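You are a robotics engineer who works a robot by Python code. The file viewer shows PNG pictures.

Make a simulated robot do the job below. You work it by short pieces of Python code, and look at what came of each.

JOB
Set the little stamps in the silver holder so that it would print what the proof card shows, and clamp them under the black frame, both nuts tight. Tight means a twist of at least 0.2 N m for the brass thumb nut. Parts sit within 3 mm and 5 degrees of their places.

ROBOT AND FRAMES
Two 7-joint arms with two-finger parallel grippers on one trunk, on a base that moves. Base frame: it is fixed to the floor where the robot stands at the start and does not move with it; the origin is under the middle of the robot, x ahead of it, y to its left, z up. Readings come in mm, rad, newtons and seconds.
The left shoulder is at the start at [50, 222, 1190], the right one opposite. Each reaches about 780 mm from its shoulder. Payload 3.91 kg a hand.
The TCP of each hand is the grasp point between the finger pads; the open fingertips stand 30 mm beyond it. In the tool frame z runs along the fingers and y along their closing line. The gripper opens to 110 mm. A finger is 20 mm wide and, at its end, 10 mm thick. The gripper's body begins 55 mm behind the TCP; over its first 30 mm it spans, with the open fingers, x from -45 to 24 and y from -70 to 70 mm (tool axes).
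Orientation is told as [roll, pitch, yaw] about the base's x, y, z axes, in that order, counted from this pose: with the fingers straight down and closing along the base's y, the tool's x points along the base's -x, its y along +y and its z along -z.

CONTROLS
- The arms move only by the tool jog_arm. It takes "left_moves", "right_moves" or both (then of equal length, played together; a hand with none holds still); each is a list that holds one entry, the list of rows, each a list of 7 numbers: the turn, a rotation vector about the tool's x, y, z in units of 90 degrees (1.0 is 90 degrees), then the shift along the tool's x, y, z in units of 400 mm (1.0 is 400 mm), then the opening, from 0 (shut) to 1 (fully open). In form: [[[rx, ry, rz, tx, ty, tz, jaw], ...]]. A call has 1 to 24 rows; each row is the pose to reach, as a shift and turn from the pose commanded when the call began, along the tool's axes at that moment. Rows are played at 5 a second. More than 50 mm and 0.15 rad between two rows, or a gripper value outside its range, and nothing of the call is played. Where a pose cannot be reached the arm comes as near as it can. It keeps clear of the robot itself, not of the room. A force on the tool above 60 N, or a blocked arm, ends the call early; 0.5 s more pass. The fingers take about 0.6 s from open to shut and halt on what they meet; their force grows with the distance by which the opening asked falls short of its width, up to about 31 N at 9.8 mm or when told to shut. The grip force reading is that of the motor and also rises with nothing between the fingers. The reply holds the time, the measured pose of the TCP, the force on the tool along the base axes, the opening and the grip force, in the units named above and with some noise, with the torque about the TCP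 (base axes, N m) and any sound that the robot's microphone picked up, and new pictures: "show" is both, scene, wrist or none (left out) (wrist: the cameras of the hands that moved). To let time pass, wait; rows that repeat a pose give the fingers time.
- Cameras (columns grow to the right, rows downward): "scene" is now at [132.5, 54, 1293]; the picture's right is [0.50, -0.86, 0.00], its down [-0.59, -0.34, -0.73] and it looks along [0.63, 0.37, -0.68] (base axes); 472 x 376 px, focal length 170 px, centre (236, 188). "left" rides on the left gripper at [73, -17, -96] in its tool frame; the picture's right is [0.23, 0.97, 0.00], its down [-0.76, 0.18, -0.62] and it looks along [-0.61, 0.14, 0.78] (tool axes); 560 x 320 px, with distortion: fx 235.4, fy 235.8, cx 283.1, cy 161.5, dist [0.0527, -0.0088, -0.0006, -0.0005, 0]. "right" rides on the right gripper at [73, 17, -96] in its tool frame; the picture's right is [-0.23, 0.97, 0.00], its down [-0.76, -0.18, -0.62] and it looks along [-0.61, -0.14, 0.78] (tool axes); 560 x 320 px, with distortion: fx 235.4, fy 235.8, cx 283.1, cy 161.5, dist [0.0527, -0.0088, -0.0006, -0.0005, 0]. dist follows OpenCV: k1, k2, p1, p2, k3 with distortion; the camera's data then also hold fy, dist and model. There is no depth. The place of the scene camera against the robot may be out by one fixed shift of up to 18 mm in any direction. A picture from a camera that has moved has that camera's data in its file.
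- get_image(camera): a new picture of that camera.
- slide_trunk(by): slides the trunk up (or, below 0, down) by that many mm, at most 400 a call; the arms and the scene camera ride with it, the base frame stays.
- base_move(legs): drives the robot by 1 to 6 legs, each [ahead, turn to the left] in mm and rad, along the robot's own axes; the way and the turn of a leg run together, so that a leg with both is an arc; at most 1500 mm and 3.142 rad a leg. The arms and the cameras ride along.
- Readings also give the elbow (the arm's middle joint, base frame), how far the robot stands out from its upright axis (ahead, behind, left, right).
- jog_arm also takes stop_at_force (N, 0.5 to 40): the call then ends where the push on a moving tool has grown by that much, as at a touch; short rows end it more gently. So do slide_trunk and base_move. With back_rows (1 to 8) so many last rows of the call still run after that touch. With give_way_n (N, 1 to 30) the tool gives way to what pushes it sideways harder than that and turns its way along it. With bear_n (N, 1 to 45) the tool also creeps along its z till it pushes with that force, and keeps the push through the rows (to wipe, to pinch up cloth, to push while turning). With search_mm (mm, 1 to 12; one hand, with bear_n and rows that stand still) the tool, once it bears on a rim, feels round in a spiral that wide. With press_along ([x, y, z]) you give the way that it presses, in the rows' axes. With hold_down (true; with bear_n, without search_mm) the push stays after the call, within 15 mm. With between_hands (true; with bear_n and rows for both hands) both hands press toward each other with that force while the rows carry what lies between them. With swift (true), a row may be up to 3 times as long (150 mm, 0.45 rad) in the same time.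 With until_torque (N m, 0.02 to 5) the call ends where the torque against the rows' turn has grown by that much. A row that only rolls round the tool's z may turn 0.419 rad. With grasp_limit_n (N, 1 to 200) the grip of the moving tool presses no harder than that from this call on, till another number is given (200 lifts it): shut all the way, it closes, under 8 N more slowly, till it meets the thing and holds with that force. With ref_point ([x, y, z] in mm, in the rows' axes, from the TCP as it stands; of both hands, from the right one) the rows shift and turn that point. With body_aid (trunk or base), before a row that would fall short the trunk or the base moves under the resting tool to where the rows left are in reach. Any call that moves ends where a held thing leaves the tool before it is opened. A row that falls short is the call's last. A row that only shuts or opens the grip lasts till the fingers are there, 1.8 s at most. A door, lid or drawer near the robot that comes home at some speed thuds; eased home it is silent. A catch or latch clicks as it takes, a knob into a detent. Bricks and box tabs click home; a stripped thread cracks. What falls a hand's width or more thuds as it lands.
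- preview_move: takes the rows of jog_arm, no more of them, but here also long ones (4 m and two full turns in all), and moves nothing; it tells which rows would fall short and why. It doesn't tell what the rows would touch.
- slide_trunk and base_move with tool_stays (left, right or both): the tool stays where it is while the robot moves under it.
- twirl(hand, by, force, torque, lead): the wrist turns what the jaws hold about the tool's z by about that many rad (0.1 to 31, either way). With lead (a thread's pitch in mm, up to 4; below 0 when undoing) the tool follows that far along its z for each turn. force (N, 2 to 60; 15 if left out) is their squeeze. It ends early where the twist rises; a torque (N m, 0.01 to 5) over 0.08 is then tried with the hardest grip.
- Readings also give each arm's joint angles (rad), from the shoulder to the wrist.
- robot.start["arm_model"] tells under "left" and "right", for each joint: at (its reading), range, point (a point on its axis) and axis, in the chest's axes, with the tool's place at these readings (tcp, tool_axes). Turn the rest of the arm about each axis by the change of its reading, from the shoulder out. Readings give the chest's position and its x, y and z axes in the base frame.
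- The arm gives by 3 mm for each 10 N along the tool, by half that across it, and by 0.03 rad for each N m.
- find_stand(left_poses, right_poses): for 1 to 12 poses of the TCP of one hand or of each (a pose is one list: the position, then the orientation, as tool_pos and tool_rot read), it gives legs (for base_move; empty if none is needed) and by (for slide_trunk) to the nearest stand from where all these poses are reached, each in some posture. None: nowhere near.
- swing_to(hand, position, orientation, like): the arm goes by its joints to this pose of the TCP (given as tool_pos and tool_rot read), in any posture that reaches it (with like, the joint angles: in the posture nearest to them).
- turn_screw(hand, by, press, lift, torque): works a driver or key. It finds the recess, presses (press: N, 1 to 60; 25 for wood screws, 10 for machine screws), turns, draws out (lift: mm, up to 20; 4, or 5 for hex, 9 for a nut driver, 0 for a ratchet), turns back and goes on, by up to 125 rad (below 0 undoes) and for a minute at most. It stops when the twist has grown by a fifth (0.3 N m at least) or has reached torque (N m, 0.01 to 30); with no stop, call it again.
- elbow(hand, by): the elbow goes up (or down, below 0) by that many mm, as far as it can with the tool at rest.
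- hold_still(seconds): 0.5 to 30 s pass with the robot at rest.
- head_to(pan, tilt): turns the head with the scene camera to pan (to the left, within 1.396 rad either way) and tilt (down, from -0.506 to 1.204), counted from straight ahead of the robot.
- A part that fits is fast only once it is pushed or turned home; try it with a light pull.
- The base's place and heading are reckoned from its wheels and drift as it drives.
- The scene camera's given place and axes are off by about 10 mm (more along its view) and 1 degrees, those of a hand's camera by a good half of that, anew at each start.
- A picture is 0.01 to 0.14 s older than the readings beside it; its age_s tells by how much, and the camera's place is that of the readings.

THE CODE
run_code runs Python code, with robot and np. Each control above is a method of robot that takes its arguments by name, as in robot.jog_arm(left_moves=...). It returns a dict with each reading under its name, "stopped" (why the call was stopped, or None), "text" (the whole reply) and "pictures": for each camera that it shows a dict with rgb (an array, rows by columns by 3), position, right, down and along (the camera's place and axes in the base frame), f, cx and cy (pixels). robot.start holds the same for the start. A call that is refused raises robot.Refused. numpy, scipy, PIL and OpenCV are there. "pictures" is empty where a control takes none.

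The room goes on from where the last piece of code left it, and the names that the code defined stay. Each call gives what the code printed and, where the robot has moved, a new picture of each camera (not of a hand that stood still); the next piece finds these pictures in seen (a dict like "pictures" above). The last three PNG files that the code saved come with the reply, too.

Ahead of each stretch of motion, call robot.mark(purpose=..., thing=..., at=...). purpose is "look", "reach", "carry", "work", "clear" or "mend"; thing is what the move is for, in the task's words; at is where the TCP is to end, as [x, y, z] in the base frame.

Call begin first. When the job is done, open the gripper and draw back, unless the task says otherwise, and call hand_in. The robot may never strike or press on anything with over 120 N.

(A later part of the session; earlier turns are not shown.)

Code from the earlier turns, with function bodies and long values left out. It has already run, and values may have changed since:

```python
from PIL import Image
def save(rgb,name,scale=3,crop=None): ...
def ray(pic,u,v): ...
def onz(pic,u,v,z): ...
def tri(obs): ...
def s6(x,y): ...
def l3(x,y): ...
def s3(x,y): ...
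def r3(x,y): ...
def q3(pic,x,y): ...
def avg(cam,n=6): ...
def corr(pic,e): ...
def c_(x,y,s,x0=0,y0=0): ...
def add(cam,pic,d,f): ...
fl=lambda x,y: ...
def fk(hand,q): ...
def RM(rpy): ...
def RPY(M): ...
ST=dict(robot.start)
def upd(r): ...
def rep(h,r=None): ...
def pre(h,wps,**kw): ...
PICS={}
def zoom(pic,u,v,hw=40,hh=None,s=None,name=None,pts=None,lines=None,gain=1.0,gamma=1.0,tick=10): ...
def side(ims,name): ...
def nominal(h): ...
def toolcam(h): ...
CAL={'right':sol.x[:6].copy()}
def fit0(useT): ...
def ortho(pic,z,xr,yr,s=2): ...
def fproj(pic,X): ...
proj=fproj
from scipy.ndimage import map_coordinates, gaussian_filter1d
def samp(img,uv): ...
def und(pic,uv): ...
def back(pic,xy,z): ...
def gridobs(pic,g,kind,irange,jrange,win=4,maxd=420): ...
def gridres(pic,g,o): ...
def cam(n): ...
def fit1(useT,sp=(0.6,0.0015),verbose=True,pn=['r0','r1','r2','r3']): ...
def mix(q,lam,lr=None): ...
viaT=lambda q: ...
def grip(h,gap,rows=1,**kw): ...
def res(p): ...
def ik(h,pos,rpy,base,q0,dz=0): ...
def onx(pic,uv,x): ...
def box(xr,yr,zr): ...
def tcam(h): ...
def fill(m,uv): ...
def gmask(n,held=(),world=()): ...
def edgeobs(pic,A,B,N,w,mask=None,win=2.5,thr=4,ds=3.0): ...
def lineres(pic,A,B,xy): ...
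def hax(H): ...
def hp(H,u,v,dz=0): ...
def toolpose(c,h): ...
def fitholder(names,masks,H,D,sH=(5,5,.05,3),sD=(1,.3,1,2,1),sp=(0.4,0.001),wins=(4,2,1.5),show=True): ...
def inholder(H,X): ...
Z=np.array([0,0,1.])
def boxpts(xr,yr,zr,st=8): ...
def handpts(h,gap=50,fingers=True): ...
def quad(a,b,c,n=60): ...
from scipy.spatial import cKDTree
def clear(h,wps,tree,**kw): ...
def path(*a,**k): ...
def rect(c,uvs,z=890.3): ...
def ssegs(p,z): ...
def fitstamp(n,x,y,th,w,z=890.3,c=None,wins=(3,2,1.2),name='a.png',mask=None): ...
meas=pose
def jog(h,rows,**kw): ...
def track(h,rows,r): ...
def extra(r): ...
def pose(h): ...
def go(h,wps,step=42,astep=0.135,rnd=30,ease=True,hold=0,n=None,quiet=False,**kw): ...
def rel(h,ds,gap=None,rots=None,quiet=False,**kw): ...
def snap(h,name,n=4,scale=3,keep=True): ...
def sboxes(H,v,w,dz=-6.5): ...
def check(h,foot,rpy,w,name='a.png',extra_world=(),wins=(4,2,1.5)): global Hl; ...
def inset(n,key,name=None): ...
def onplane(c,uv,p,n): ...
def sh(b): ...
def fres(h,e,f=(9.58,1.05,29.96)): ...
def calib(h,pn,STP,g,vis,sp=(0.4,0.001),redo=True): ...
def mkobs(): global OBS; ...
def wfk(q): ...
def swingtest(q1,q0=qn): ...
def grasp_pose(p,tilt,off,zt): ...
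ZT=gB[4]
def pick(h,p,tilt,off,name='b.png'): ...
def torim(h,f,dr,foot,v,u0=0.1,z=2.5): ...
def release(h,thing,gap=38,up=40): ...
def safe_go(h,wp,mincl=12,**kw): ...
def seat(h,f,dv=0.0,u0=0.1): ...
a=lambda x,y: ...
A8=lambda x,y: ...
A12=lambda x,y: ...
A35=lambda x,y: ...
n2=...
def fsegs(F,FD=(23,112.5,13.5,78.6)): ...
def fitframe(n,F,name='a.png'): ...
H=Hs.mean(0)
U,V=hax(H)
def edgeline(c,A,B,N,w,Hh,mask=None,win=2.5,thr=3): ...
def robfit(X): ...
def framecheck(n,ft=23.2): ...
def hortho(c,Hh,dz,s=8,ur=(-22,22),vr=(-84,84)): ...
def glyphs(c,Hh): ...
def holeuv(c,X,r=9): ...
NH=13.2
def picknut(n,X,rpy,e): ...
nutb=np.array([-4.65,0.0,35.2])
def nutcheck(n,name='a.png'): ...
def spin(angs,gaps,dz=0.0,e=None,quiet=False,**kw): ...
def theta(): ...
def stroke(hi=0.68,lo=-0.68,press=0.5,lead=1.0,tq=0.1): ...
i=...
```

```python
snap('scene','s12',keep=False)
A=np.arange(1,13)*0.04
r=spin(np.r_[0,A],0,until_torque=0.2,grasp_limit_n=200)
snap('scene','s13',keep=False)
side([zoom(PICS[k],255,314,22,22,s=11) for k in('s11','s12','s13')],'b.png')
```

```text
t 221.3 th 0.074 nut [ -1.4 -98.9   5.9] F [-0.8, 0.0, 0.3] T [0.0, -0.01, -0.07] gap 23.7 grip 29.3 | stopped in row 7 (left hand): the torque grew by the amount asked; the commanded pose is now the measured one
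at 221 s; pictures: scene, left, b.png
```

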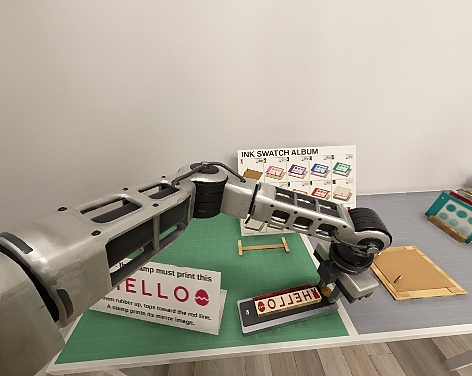

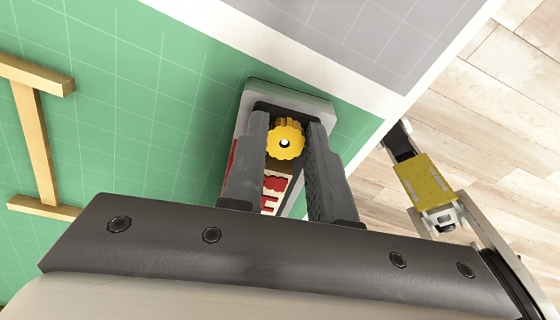

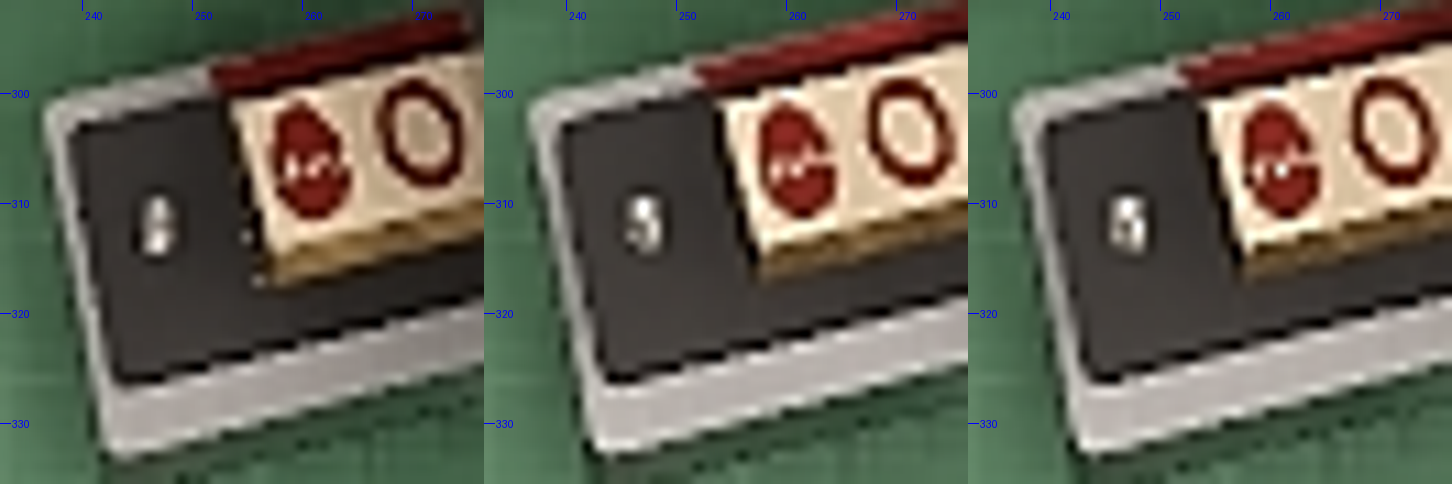

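```python
def twist():
    p,M=meas('left'); r_=M@[nutb[0],0,27]/1000; return float((np.array(ST['left_torque'])-np.cross(r_,ST['left_contact_force']))[2])
for i in range(5):
    r=spin([0.04,0.08,0.08,0.08,0.08],0,until_torque=0.6); print('twist',round(twist(),3))
    if twist()>0.31 or r['stopped']: break
snap('scene','s14',keep=False)
side([zoom(PICS[k],255,314,22,22,s=11) for k in('s11','s13','s14')],'b.png'); f=nutcheck('l57')
```

```text
t 222.3 th 0.006 nut [ -1.4 -99.1   5.9] F [-0.1, -0.2, 0.1] T [-0.01, 0.04, 0.16] gap 23.7 grip 29.7 | None
twist 0.159
t 223.4 th -0.074 nut [  -0.3 -100.3    5.2] F [-0.4, -0.9, -0.1] T [0.02, 0.04, 0.16] gap 23.7 grip 30.1 | None
twist 0.158
t 224.5 th -0.151 nut [  -0.4 -100.4    5.2] F [-1.3, -0.9, 0.3] T [-0.02, 0.09, 0.24] gap 24.1 grip 30.0 | None
twist 0.235
t 225.6 th -0.229 nut [  -0.8 -100.1    6.2] F [0.0, -0.1, -0.4] T [-0.02, 0.04, 0.21] gap 24.1 grip 29.6 | None
twist 0.21
t 226.7 th -0.315 nut [  -0.8 -100.1    6.3] F [-0.6, -0.5, 0.2] T [-0.03, 0.0, 0.18] gap 24.1 grip 30.1 | None
twist 0.178
l57 nut bottom [ -0.235 -99.044   6.19 ] by mean H [ -0.484 -99.81    6.236] rpy [-0.003  0.     1.465] hole uv [283.619 145.285]
a.png x0,y0,s 200 25 4
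at 227 s; pictures: scene, left, b.png, a.png
```

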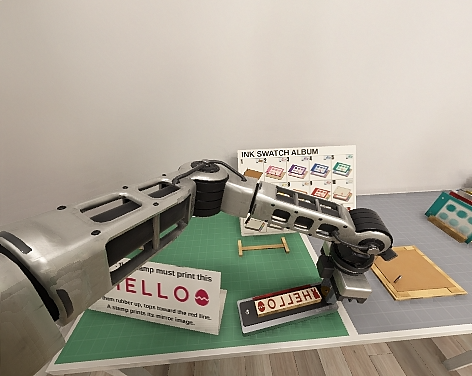

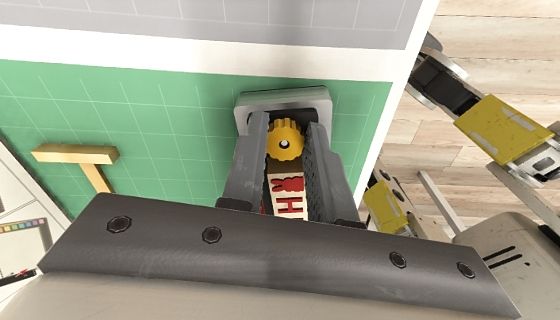

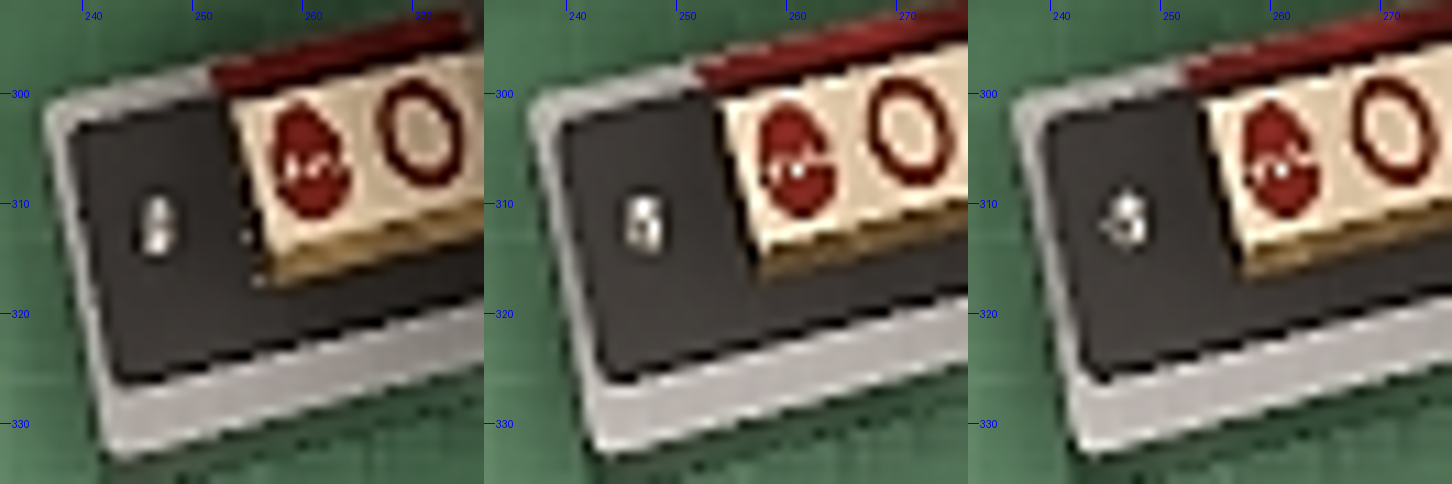

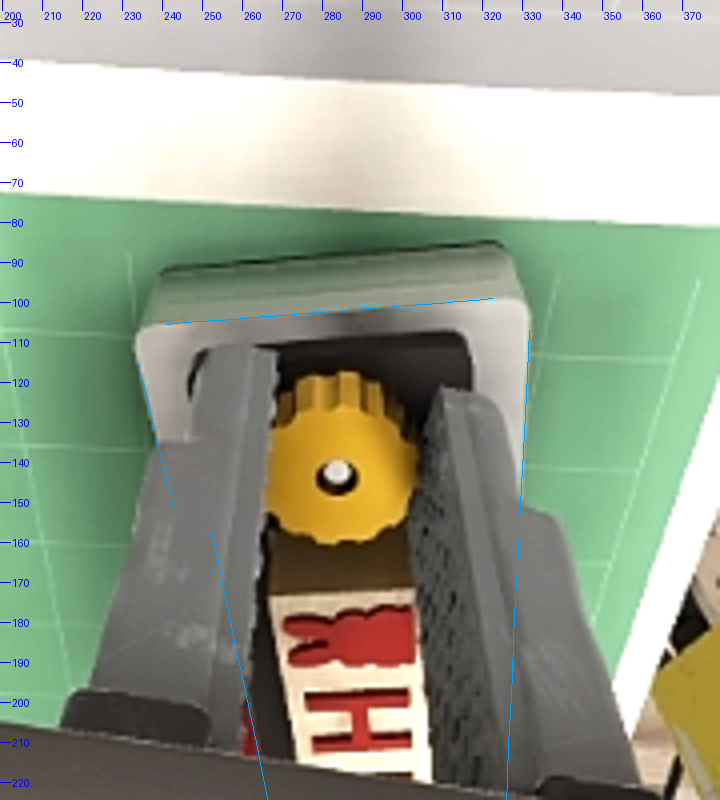

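```python
def nutphase(n,v0,z=20.3,name=None):
    c,Hh=PICS[n]['fit']; img=c['rgb'].astype(float); ctr=np.array([0.,v0]); th=np.linspace(0,2*np.pi,240,endpoint=False); rs=np.arange(9.5,15.5,0.1)
    camdir=inholder(Hh,c['position'])[:2]-ctr; a0=np.arctan2(camdir[1],camdir[0])
    s=14; im=hortho(c,Hh,z,s=s,ur=(-17,17),vr=(v0-17,v0+17)); im=np.clip(im*1.15,0,255).astype(np.uint8)
    sel=np.cos(th-a0)<-0.55; rr=[]
    for t in th[sel]:
        p=samp(c['rgb'],proj(c,np.array([hp(Hh,r_*np.cos(t),v0+r_*np.sin(t),z) for r_ in rs]))); g=-gaussian_filter1d(p[:,0]-p[:,2],2,order=1); rr.append(rs[g.argmax()])
    t=th[sel]; X=np.stack([t*0+1,np.cos(t),np.sin(t),np.cos(12*t),np.sin(12*t)],1); k=np.linalg.lstsq(X,np.array(rr),rcond=None)[0]
    print(n,'lobe phase',round((np.arctan2(k[4],k[3])/12)%(np.pi/6),3),'amp',round(np.hypot(k[3],k[4]),2),'hand',round(RPY(PICS[n]['tM'])[2],3),'holder',(Hh-H).round(3))
    return Image.fromarray(im)
side([nutphase(n,-98.2) for n in('l55','l56','l57')],'a.png')
```

```text
l55 lobe phase 0.417 amp 0.41 hand 1.098 holder [-0.627  0.073 -0.001  0.01 ]
l56 lobe phase 0.281 amp 0.44 hand 2.059 holder [ 0.506  0.277  0.001 -0.422]
l57 lobe phase 0.298 amp 0.4 hand 1.463 holder [-0.226 -0.831  0.001  0.046]
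at 227 s; pictures: a.png
```

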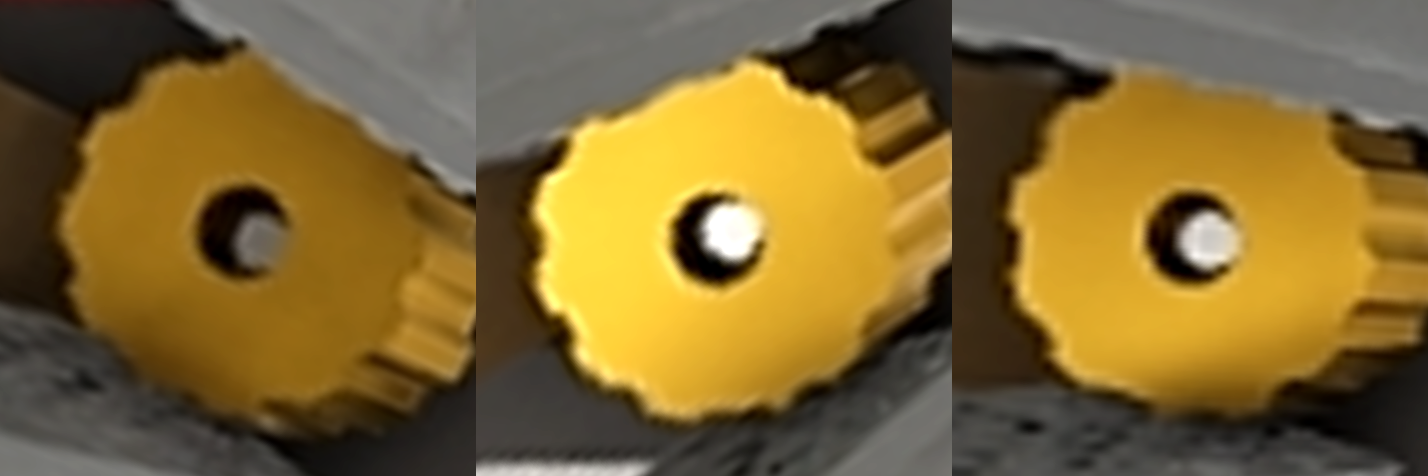

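```python
r=spin([0.05,0.1,0.15,0.2,0.2,0.2],0,until_torque=0.3); print('twist',round(twist(),3))
f=nutcheck('l58',name=None)
side([nutphase(n,-98.2) for n in('l56','l57','l58')],'a.png')
snap('scene','s15',keep=False); side([zoom(PICS[k],255,314,22,22,s=11) for k in('s11','s14','s15')],'b.png')
```

```text
t 228.0 th -0.512 nut [  0.4 -98.9   6.5] F [-0.6, 0.1, 0.1] T [0.01, 0.02, 0.18] gap 24.3 grip 31.2 | None
twist 0.178
l58 nut bottom [  0.014 -98.348   6.06 ] by mean H [  0.475 -98.086   6.073] rpy [ 0.002 -0.003  1.266] hole uv [283.921 144.256]
l56 lobe phase 0.281 amp 0.44 hand 2.059 holder [ 0.506  0.277  0.001 -0.422]
l57 lobe phase 0.298 amp 0.4 hand 1.463 holder [-0.226 -0.831  0.001  0.046]
l58 lobe phase 0.297 amp 0.44 hand 1.266 holder [ 0.542  0.382 -0.002  0.012]
at 228 s; pictures: scene, left, a.png, b.png
```

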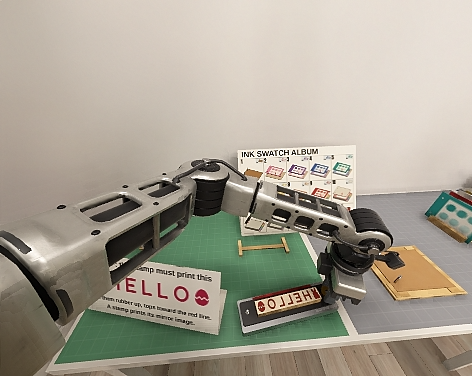

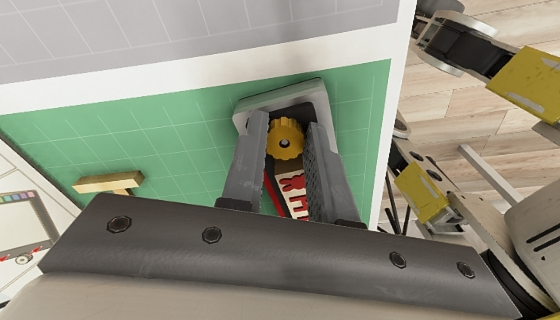

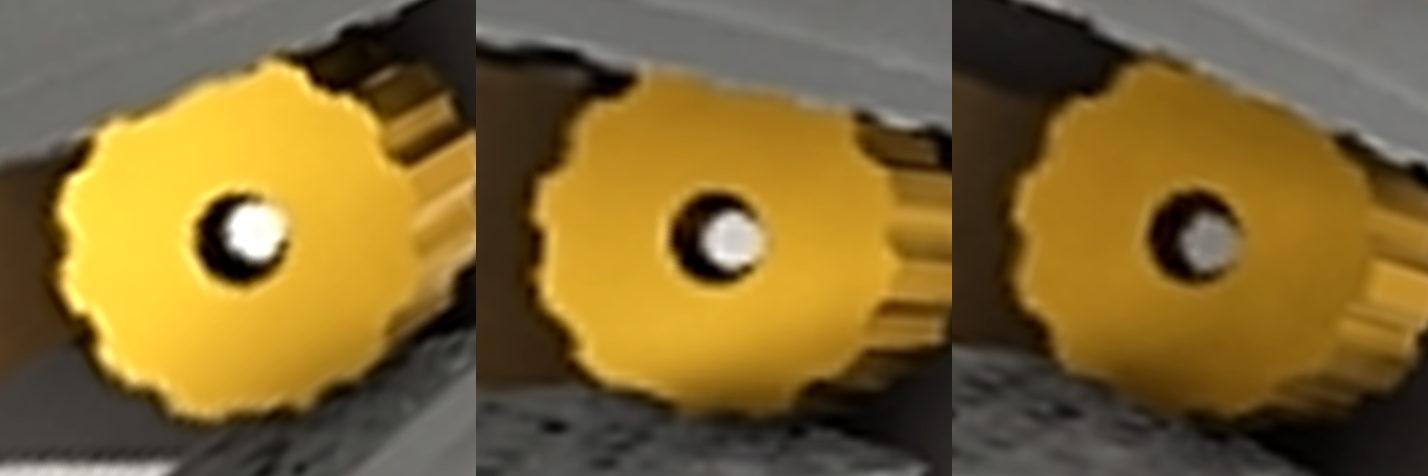

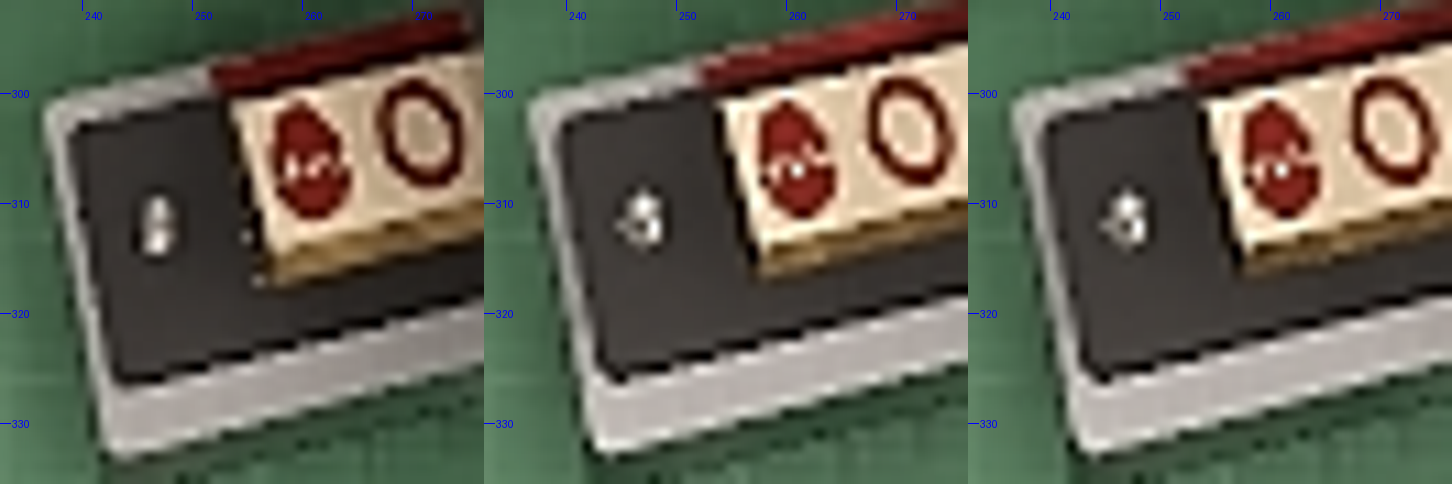

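```python
def regrip(th,v0,f,zb=4.8):
    # open, centre on the nut with the flats square to the pads, shut
    p,M=pose('left'); d=M@[nutb[0],0,0]+U*(0-f[0])+V*(v0-f[1])+Z*(zb-f[2]); b=th-theta(); k=max(2,int(np.ceil(abs(b)/0.14))); s=np.linspace(0,1,k+1)
    rel('left',[d*x for x in s]+[d],gap=[32]*(k+1)+[0],rots=[Z*b*x for x in s]+[Z*b],quiet=True); nutb[0]=0.0
    print('regrip',ST['left_contact_force'],ST['left_torque'],ST['left_finger_gap'],ST['left_grip_force'],ST['stopped'])
regrip(0.297,-98.2,f)
r=spin(np.arange(1,11)*0.03,0,until_torque=0.3)
f=nutcheck('l59',name=None)
side([nutphase(n,-98.2) for n in('l58','l59')],'a.png')
```

```text
regrip [0.6, 0.0, 0.7] [-0.01, -0.01, 0.03] 23.6 31.0 None
t 232.0 th 0.235 nut [ -1.2 -98.5   4.8] F [0.6, -0.3, -0.1] T [0.01, -0.03, -0.06] gap 23.7 grip 31.3 | stopped in row 3 (left hand): the torque grew by the amount asked; the commanded pose is now the measured one
l59 nut bottom [ -0.223 -98.217   5.064] by mean H [ -0.357 -98.592   4.832] rpy [-0.002 -0.005  2.014] hole uv [285.716 139.952]
l58 lobe phase 0.297 amp 0.44 hand 1.266 holder [ 0.542  0.382 -0.002  0.012]
l59 lobe phase 0.301 amp 0.4 hand 2.013 holder [-0.072 -0.399  0.    -0.232]
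at 232 s; pictures: scene, left, a.png
```

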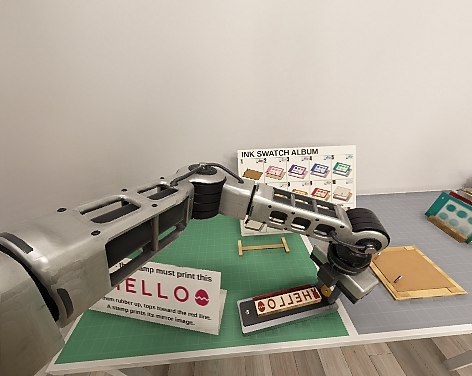

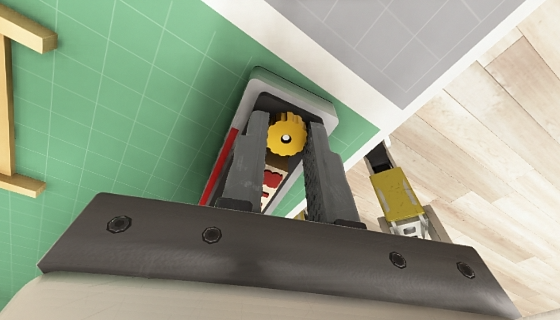

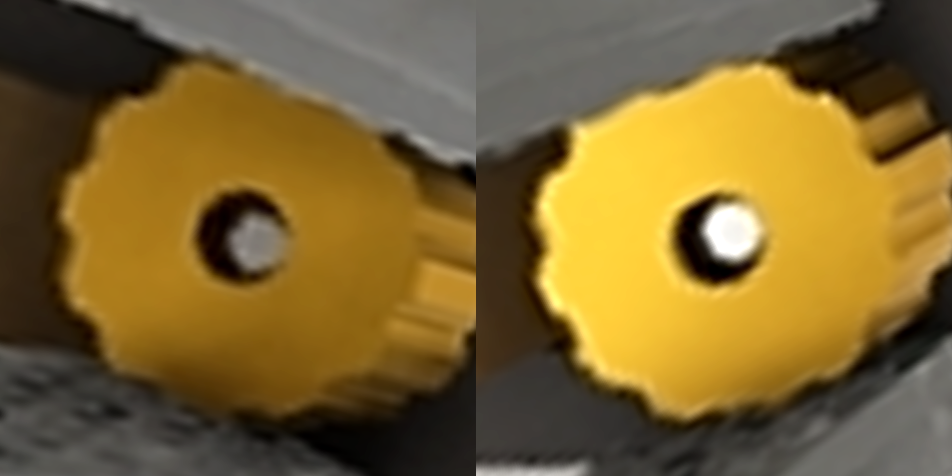

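```python
c35=PICS['l35']['fit'][0]; P1=onz(c35,198.1,160.4,ZT+1.5); c12=cam('l12'); P2=onz(c12,443,194,ZT+1.5); c21=cam('l21'); P3,P4=onz(c21,*fl(1008,368),ZT+1.5),onz(c21,*fl(880,320),ZT+1.5); print(P1,P2,P3,P4)
c3=cam('l3'); Q1,Q2=onz(c3,*fl(404,451),ZT+1.5),onz(c3,*fl(483,955),ZT+1.5); nn=(Q1-Q2)/np.linalg.norm(Q1-Q2); print(Q1,Q2,nn)
c2=cam('l2'); TR=onplane(c2,fl(1187,758),P1,nn); TL=onplane(c2,fl(293,811),Q1,nn); print('top right',TR,'top left',TL,tri([(c2,*fl(293,811)),(c3,*fl(78,241))]))
s10=corr(PICS['s10'],CAL['scene']); print(tri([(c2,*fl(1187,758)),(s10,*c_(662,816,3))]),onplane(c2,fl(1143,957),P1,nn))
print(inholder(H,TR)-[0,98.2,0])
q=PICS['l20']; sc=corr(PICS['s11'],CAL['scene'])
def wire(b):
    return [proj(sc,np.array([b[i],b[j]])@q['tM'].T+q['tp']) for i in range(8) for j in range(i) if (b[i]!=b[j]).sum()==1]
zoom(PICS['s11'],298,275,45,45,s=10,name='a.png',gain=1.4,lines=wire(box((-24,24),(-57,57),(-55,-100)))+wire(box((-45,-24),(-20,20),(-70,-120))))
```

```text
[487.136 462.567 861.767] [484.371 460.571 861.767] [455.128 467.968 861.767] [397.06  474.651 861.767]
[536.288 787.883 861.767] [500.974 555.977 861.767] [0.151 0.989 0.   ]
top right [ 454.854  467.483 1004.925] top left [ 505.846  792.518 1001.01 ] (array([ 505.5,  792.2, 1001. ]), [0.3, 0.3])
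(array([ 456. ,  466.1, 1003.5]), [0.9, 0.9]) [404.699 475.121 902.414]
[ 41.762  48.907 121.782]
a.png x0,y0,s 253 230 10
at 232 s; pictures: a.png
```

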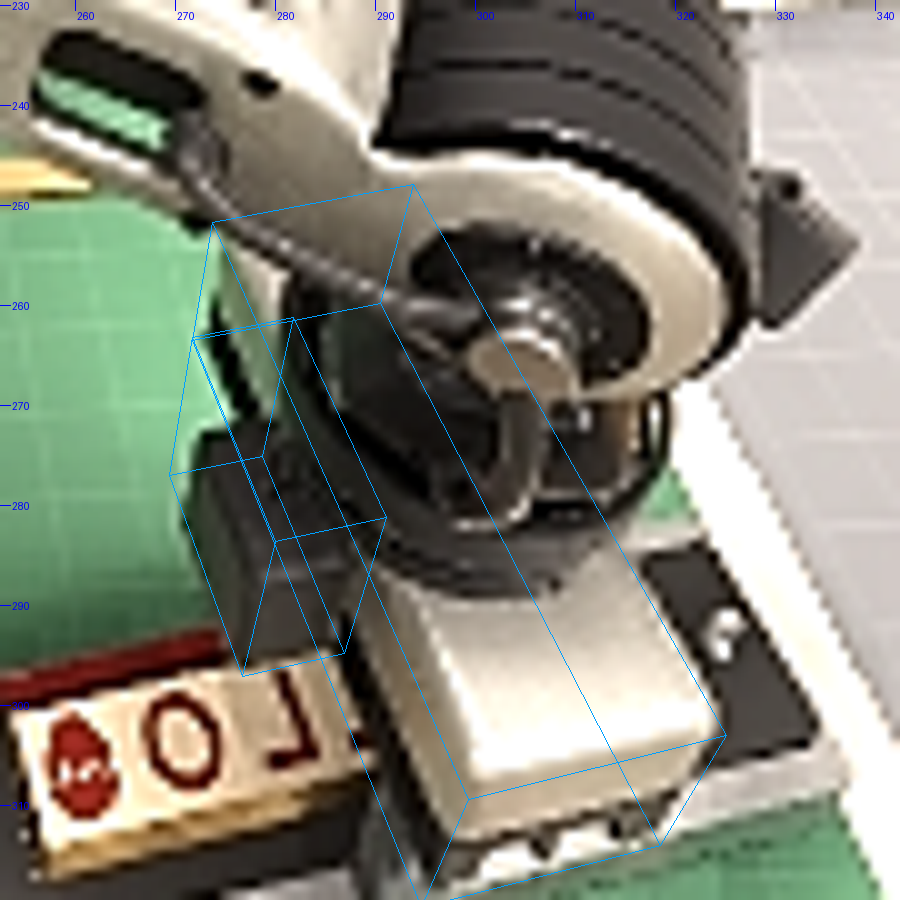

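```python
cardR=np.array([455,466.5,1005.]); cardB=np.array([384,477.5,ZT]); cardL=cardB+nn*329; mkobs()
CARDT=cKDTree(quad(cardB,cardB+nn*60,cardR,160))
def handpts(h,gap=50,fingers=True,st=5):
    t,Rc=nominal(h); w=max(57,gap/2+16)
    P=[boxpts((-23,24),(-w,w),(-55,-102),st),boxpts((-45,-23),(-19,19),(-65,-115),st),boxpts((-20,20),(-20,20),(-32,4))@Rc.T+t]
    for k in(-1,1): P+=[boxpts((-10,10),(k*gap/2,k*(gap/2+11)),(10,30),5),boxpts((-10,10),(k*gap/2,k*(gap/2+18)),(-55,10),5)]
    th=np.linspace(0,2*np.pi,24)
    for z in np.arange(-112,-235,-10): P.append(np.stack([42*np.cos(th),42*np.sin(th),z+0*th],1))
    return np.concatenate(P)
hpn=handpts('left',31,st=2)
for e in(0,4.5):
    print(e,[(round(float(t),2),int(CARDT.query((hpn-[e,0,0])@RM([0,0,H[2]+np.pi/2+t]).T+hp(H,0,98.2,40))[0].min())) for t in np.arange(-0.7,0.71,0.1)])
robot.mark(purpose="clear",thing="brass thumb nut",at=[float(x) for x in (pose('left')[0]+38*Z).round()])
rel('left',[Z*0,Z*12,Z*38],gap=36)
thN=0.65; rpy=[0,0,thN+np.pi/2]; eN=4.0
tgt=np.array([n2[0],n2[1],ZT+33.0])-RM(rpy)@[eN,0,0]
robot.mark(purpose="reach",thing="brass thumb nut",at=[float(x) for x in tgt.round()])
safe_go('left',[([575,380,975],None,None),([675,700,968],rpy,44),(tgt+[0,0,58],None,None),(tgt+36*Z,None,None)],rnd=22)
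snap('left','l60',keep=False); zoom(PICS['l60'],290,110,85,50,s=7,name='a.png',pts=proj(cam('l60'),n2))
```

```text
0 [(-0.7, 15), (-0.6, 16), (-0.5, 15), (-0.4, 15), (-0.3, 13), (-0.2, 12), (-0.1, 12), (-0.0, 15), (0.1, 18), (0.2, 15), (0.3, 10), (0.4, 4), (0.5, 1), (0.6, 0), (0.7, 0)]
4.5 [(-0.7, 11), (-0.6, 11), (-0.5, 11), (-0.4, 10), (-0.3, 8), (-0.2, 8), (-0.1, 9), (-0.0, 13), (0.1, 16), (0.2, 11), (0.3, 6), (0.4, 0), (0.5, 0), (0.6, 0), (0.7, 0)]
t 233.2 left pos [464.8, 218.3, 961.4] rot [-0.002, -0.005, 2.013] F [-0.3, -0.2, 0.0] T [-0.03, -0.01, 0.01] gap 36.0 grip 0.0 q [1.41, 0.11, -1.649, 1.489, -1.723, 1.466, 0.702] elbow [519.3, 499.4, 1187.6] stop None
[57, 62, 67, 72, 78, 89, 86, 83, 80, 96, 111, 118, 124, 127, 128, 128] every row is in reach
t 236.8 left pos [683.9, 760.5, 930.0] rot [0.006, 0.001, 2.225] F [-0.7, -0.2, -0.3] T [-0.05, 0.0, -0.01] gap 44.7 grip 0.1 q [1.281, 1.41, -1.627, 1.372, -1.541, 1.229, -0.524] elbow [425.2, 846.0, 1214.6] stop None
a.png x0,y0,s 205 60 7
at 237 s; pictures: scene, left, a.png
```

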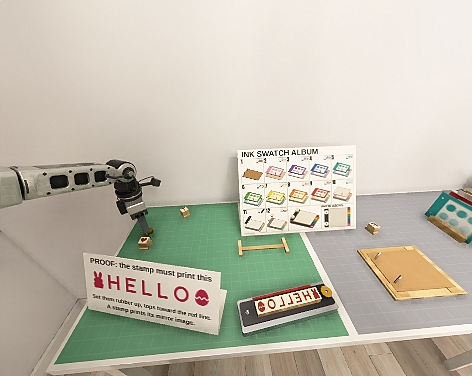

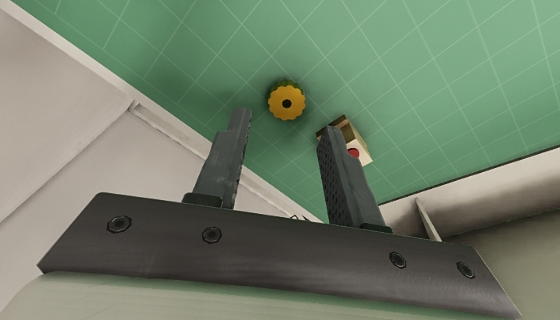

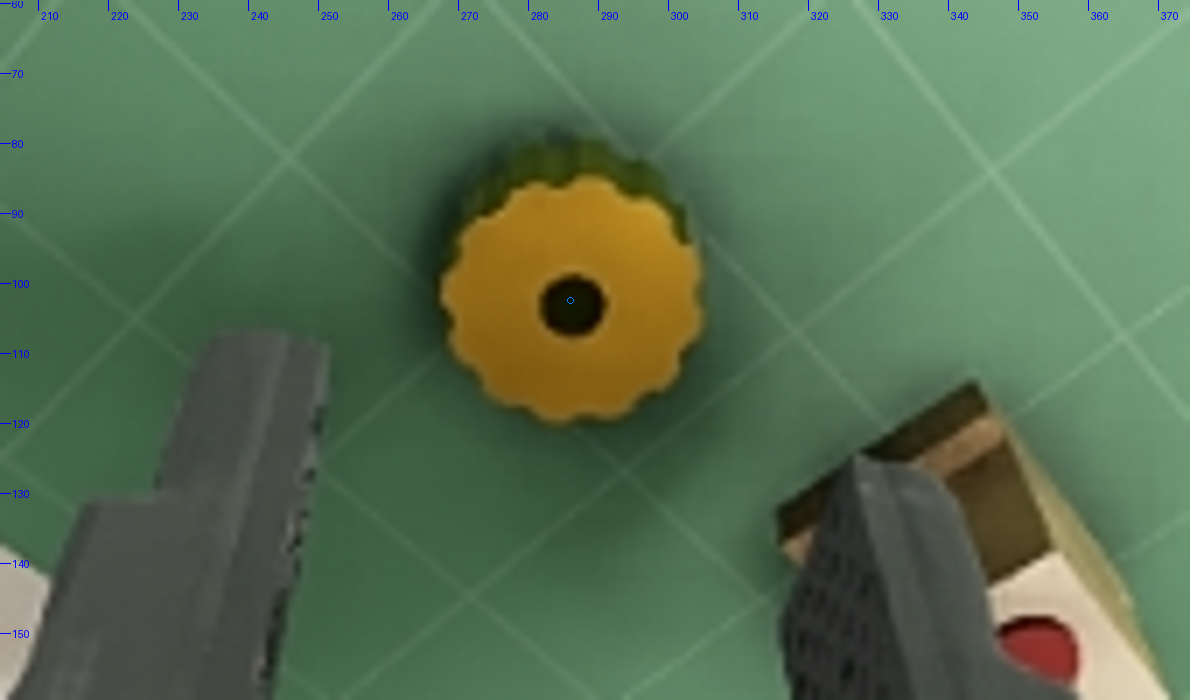

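```python
nut,rp=picknut('l60',n2,rpy,eN)
assert 23<ST['left_finger_gap']<25.5
nutb=np.array([nut[0]+0.5,0.0,nut[2]+NH])
rpyN=[0,0,H[2]+np.pi/2+0.2]; tgt=hp(H,0,98.2,23)-RM(rpyN)@nutb
robot.mark(purpose="carry",thing="brass thumb nut",at=[float(x) for x in (tgt-12*Z).round()])
safe_go('left',[([686,752,950],None,None),([635,520,968],None,None),([560,372,968],rpyN,None),([450,372,965],None,None),(tgt+[1,-4,18],None,None),(tgt,None,None)],rnd=20,mincl=8)
f=nutcheck('l61'); snap('scene','s16',keep=False); zoom(PICS['s16'],245,280,55,55,s=8,name='c.png')
```

```text
t 237.8 left pos [684.5, 760.2, 892.9] rot [0.001, 0.007, 2.227] F [-0.6, -0.3, 0.8] T [0.0, -0.02, 0.01] gap 37.7 grip 0.0 q [1.208, 1.368, -1.653, 1.323, -1.529, 1.124, -0.534] elbow [435.4, 840.1, 1207.0] stop None
nut top in hand [ 5.808 -0.511 19.92 ] [0.001 0.006 2.226]
t 238.5 left pos [686.1, 760.2, 893.8] rot [-0.006, 0.001, 2.225] F [0.0, 0.7, 0.1] T [0.02, 0.04, 0.04] gap 23.9 grip 31.0 q [1.21, 1.36, -1.653, 1.319, -1.539, 1.129, -0.525] elbow [433.0, 838.5, 1207.2] stop None
l45 nut top in hand [ 4.679  0.096 20.063] [-0.006  0.001  2.225] [287.688 132.486]
b.png x0,y0,s 240 95 10
[128, 128, 126, 123, 121, 100, 79, 65, 73, 88, 90, 90, 72, 57, 44, 18, 10] every row is in reach
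t 242.4 left pos [421.7, 413.5, 940.8] rot [0.0, -0.002, 1.984] F [-0.8, -0.6, -0.5] T [0.04, 0.01, 0.01] gap 23.9 grip 31.6 q [1.342, 0.716, -1.758, 2.272, -1.922, 1.433, 0.874] elbow [532.5, 681.2, 1177.6] stop None
l61 nut bottom [-0.644 96.879 23.444] by mean H [-0.195 96.877 23.823] rpy [ 0.    -0.001  1.983] hole uv [287.506 132.24 ]
a.png x0,y0,s 200 25 4
c.png x0,y0,s 190 225 8
at 242 s; pictures: scene, left, b.png, a.png, c.png
```

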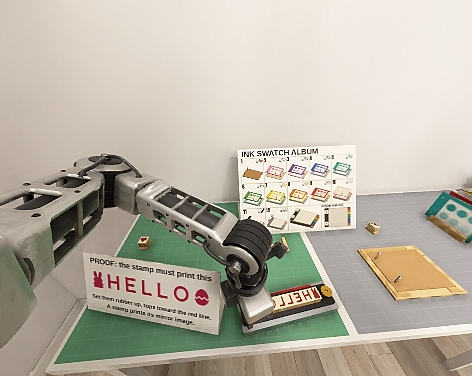

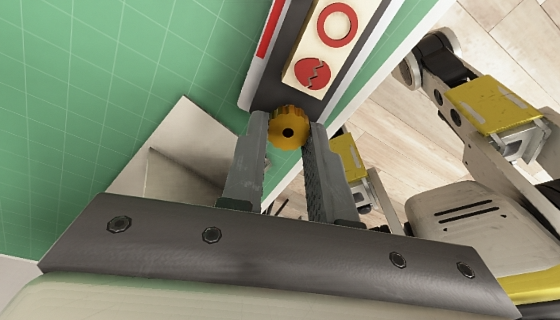

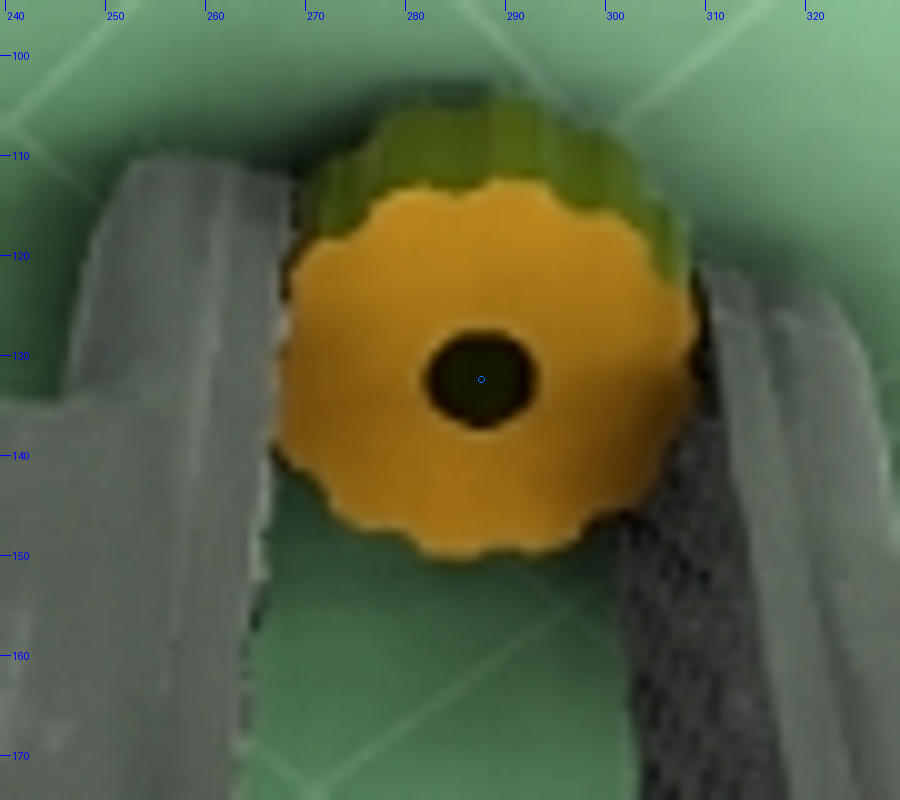

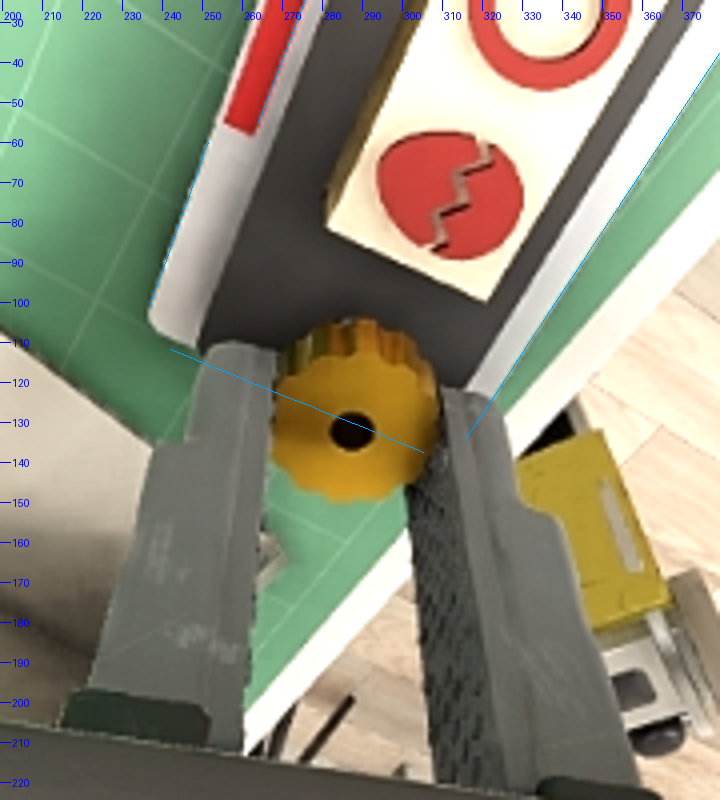

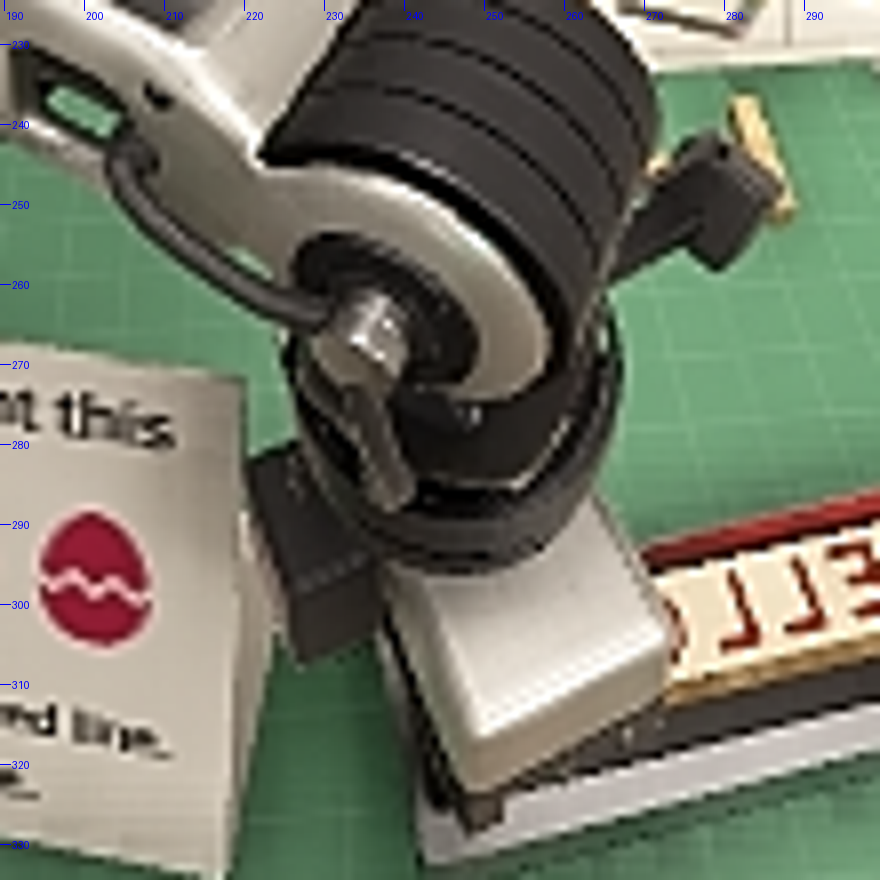

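```python
c,Hh=PICS['l61']['fit']; a=lambda x,y:c_(x,y,4,200,25)
ef=np.array([inholder(Hh,onz(c,*a(*u),Hh[3]+23.2)) for u in[(326,228),(487,301)]]); re=inholder(Hh,onz(c,*a(252,135),Hh[3])); print(ef,re)
dv=np.clip(ef[:,1].mean()-77.8,-0.8,0.8)
d=U*(0.05-f[0])+V*(98.0+dv*0.6-f[1])
r=rel('left',[d-Z*x for x in (1.5,3.5,5,7,9,11,12,13,14,15)],stop_at_force=4)
f=nutcheck('l62')
if f[2]<13.5:
    robot.mark(purpose="work",thing="brass thumb nut",at=[float(x) for x in (pose('left')[0]-4*Z).round()])
    A=np.linspace(0,theta()+0.64,8)[1:]
    r=spin(A,0,dz=0.6+A/6.28,until_torque=0.12,grasp_limit_n=14); f=nutcheck('l63')
    snap('scene','s17',keep=False); zoom(PICS['s17'],245,280,55,55,s=8,name='c.png')
```

```text
[[ 13.284  76.151  23.2  ]
 [-13.045  75.964  23.2  ]] [26.249 75.99   0.   ]
t 243.9 left pos [422.3, 416.5, 934.5] rot [0.0, -0.002, 1.984] F [0.0, -0.6, 1.1] T [0.03, 0.01, -0.02] gap 23.9 grip 32.1 q [1.332, 0.719, -1.766, 2.265, -1.937, 1.422, 0.867] elbow [532.2, 679.2, 1174.7] stop stopped in row 5 (left hand): the force on the tool changed by as much as was asked; the commanded pose now lies on the row's line, as far along as the tool got
l62 nut bottom [ 0.723 99.053 18.138] by mean H [ 0.414 99.055 17.959] rpy [ 0.001 -0.001  1.984] hole uv [287.51  132.279]
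a.png x0,y0,s 200 25 4
at 244 s; pictures: scene, left, a.png
```

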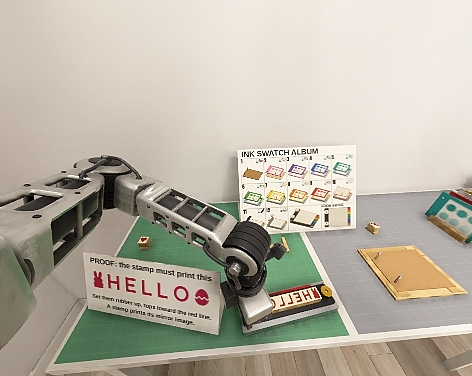

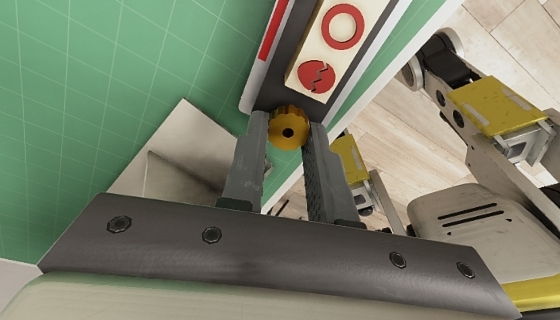

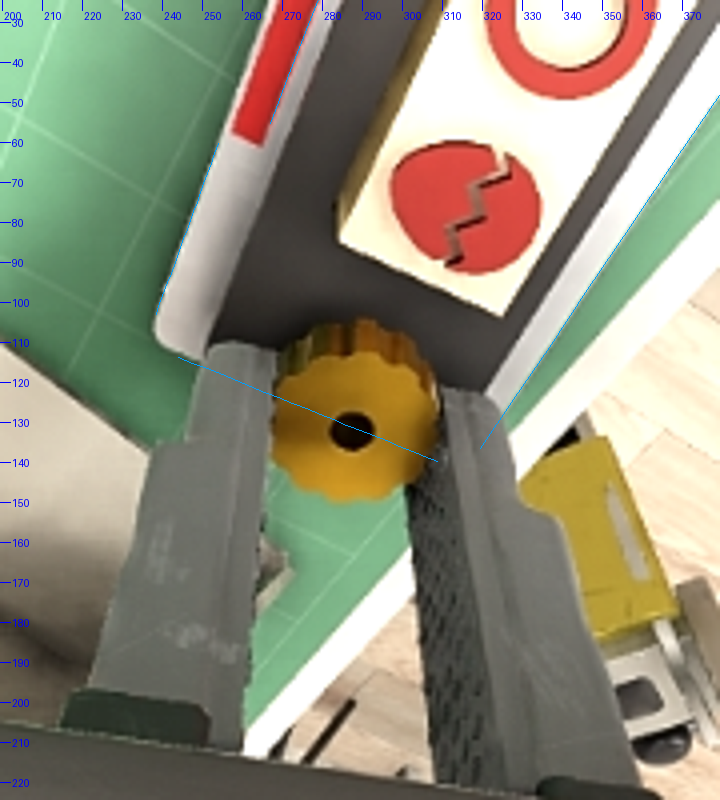

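```python
c,Hh=PICS['l62']['fit']
ef=np.array([inholder(Hh,onz(c,*a(*u),Hh[3]+23.2)) for u in[(339,241),(503,317)]]); re=inholder(Hh,onz(c,*a(262,147),Hh[3])); print(ef,re)
c4,H4=PICS['l41']['fit']; print('red end at right',inholder(H4,onz(c4,*c_(92,253,7,235,70),H4[3])))
c5_,H5=PICS['l35']['fit']
zoom(c5_,270,165,14,16,s=20,name='b.png',lines=[proj(c5_,[hp(H5,r_*np.cos(t),98.2+r_*np.sin(t),z_) for t in np.linspace(0,6.3,24)]) for r_,z_ in[(3,0),(2,18)]])
```

```text
[[ 13.103  77.335  23.2  ]
 [-13.185  77.436  23.2  ]] [25.849 77.527  0.   ]
red end at right [ 26.113 -78.597   0.   ]
b.png x0,y0,s 256 149 20
at 244 s; pictures: b.png
```

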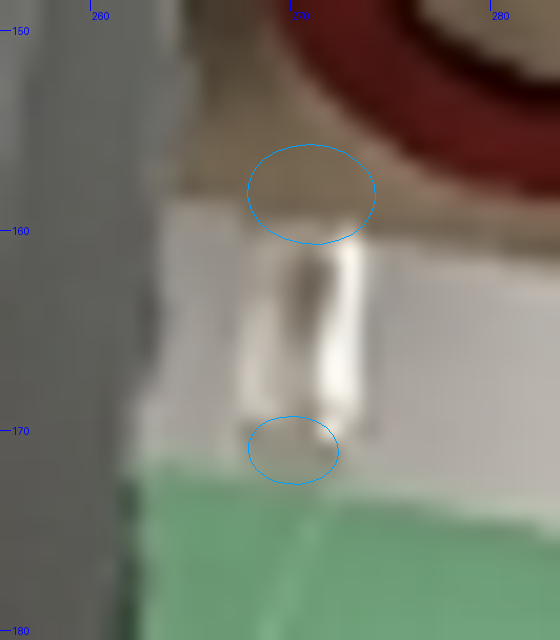

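```python
import inspect
print(pose('left')); print(meas('left')); print(theta())
print(ST.keys())
print(ST['text'] if 'text' in ST else '')
```

```text
(array([422.3, 416.5, 934.5]), array([[ 0.402, -0.916, -0.001],
       [-0.916, -0.402,  0.002],
       [-0.002,  0.   , -1.   ]]))
(array([422.3, 416.5, 934.5]), array([[ 0.402, -0.916, -0.001],
       [-0.916, -0.402,  0.002],
       [-0.002,  0.   , -1.   ]]))
0.20611896917488193
dict_keys(['stopped', 'text', 't', 'left_tool_pos', 'left_tool_rot', 'left_contact_force', 'left_torque', 'left_finger_gap', 'left_grip_force', 'left_joint angles', 'left_elbow', 'right_tool_pos', 'right_tool_rot', 'right_contact_force', 'right_torque', 'right_finger_gap', 'right_grip_force', 'right_joint angles', 'right_elbow', 'trunk travel left (down, up)', 'robot x, y, heading', 'stands out', 'chest position', 'chest axes', 'head pan, tilt', 'pictures', 'arm_model', "right joints allow a turn about the tool's z of", 'left_mean force', 'right_mean force', 'stopped in row 9 (right hand)', 'stopped in row 5 (right hand)', 'stopped in row 8 (right hand)', "left joints allow a turn about the tool's z of", 'stopped in row 6 (left hand)', 'stopped in row 9 (left hand)', 'stopped in row 8 (left hand)', 'stopped in row 7 (left hand)', 'stopped in row 10 (left hand)', 'stopped in row 3 (left hand)', 'stopped in row 5 (left hand)'])
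t: 243.9
left_tool_pos: [422.3, 416.5, 934.5]
left_tool_rot: [0.0, -0.002, 1.984]
left_contact_force: [0.0, -0.6, 1.1]
left_torque: [0.03, 0.01, -0.02]
left_finger_gap: 23.9
left_grip_force: 32.1
left_joint angles: [1.332, 0.719, -1.766, 2.265, -1.937, 1.422, 0.867]
left_elbow: [532.2, 679.2, 1174.7]
right_tool_pos: [146.2, -28.4, 1130.6]
right_tool_rot: [-0.002, 0.003, -2.811]
right_contact_force: [-1.4, 0.1, 0.6]
right_torque: [0.01, 0.03, -0.04]
right_finger_gap: 59.7
right_grip_force: 0.0
right_joint angles: [2.009, 1.866, -1.562, 2.334, -1.354, 1.963, -0.255]
right_elbow: [-120.0, -30.6, 1204.7]
left joints allow a turn about the tool's z of: [4.014, -2.269]
trunk travel left (down, up): [-476.0, 6.0]
robot x, y, heading: [108.3, 432.3, -0.439]
stands out: [384.0, 293.0, 467.0, 572.0]
chest position: [107.1, 431.6, 1234.0]
chest axes: [[0.9066, -0.4219, 0.0001], [0.4219, 0.9066, 0.0], [-0.0001, 0.0, 1.0]]
head pan, tilt: [0.449, 0.6]
stopped in row 5 (left hand): the force on the tool changed by as much as was asked; the commanded pose now lies on the row's line, as far along as the tool got
at 244 s; pictures: none, as the robot has not moved
```

```python
p0,M0=pose('left')
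d=-0.6*U-1.4*V
robot.mark(purpose="carry",thing="brass thumb nut",at=[float(x) for x in (p0+d-Z*8).round()])
r=rel('left',[d*0.6+Z*0.8,d+Z*0.3,d-Z*2,d-Z*4.5,d-Z*7,d-Z*9.5],stop_at_force=4)
p,M=meas('left'); print(inholder(H,p+M@nutb))
f=nutcheck('l63')
```

```text
t 245.7 left pos [422.4, 415.5, 927.2] rot [-0.002, 0.0, 1.984] F [-0.3, -0.4, -0.5] T [-0.03, -0.06, -0.02] gap 23.9 grip 30.8 q [1.314, 0.709, -1.775, 2.253, -1.962, 1.414, 0.871] elbow [529.4, 676.0, 1168.1] stop stopped in row 6 (left hand): the force on the tool changed by as much as was asked; the commanded pose now lies on the row's line, as far along as the tool got
[ 0.439 97.851 10.794]
l63 nut bottom [-0.108 97.18  10.619] by mean H [-0.031 97.18  11.018] rpy [-0.001  0.     1.984] hole uv [287.47  132.344]
a.png x0,y0,s 200 25 4
at 246 s; pictures: scene, left, a.png
```

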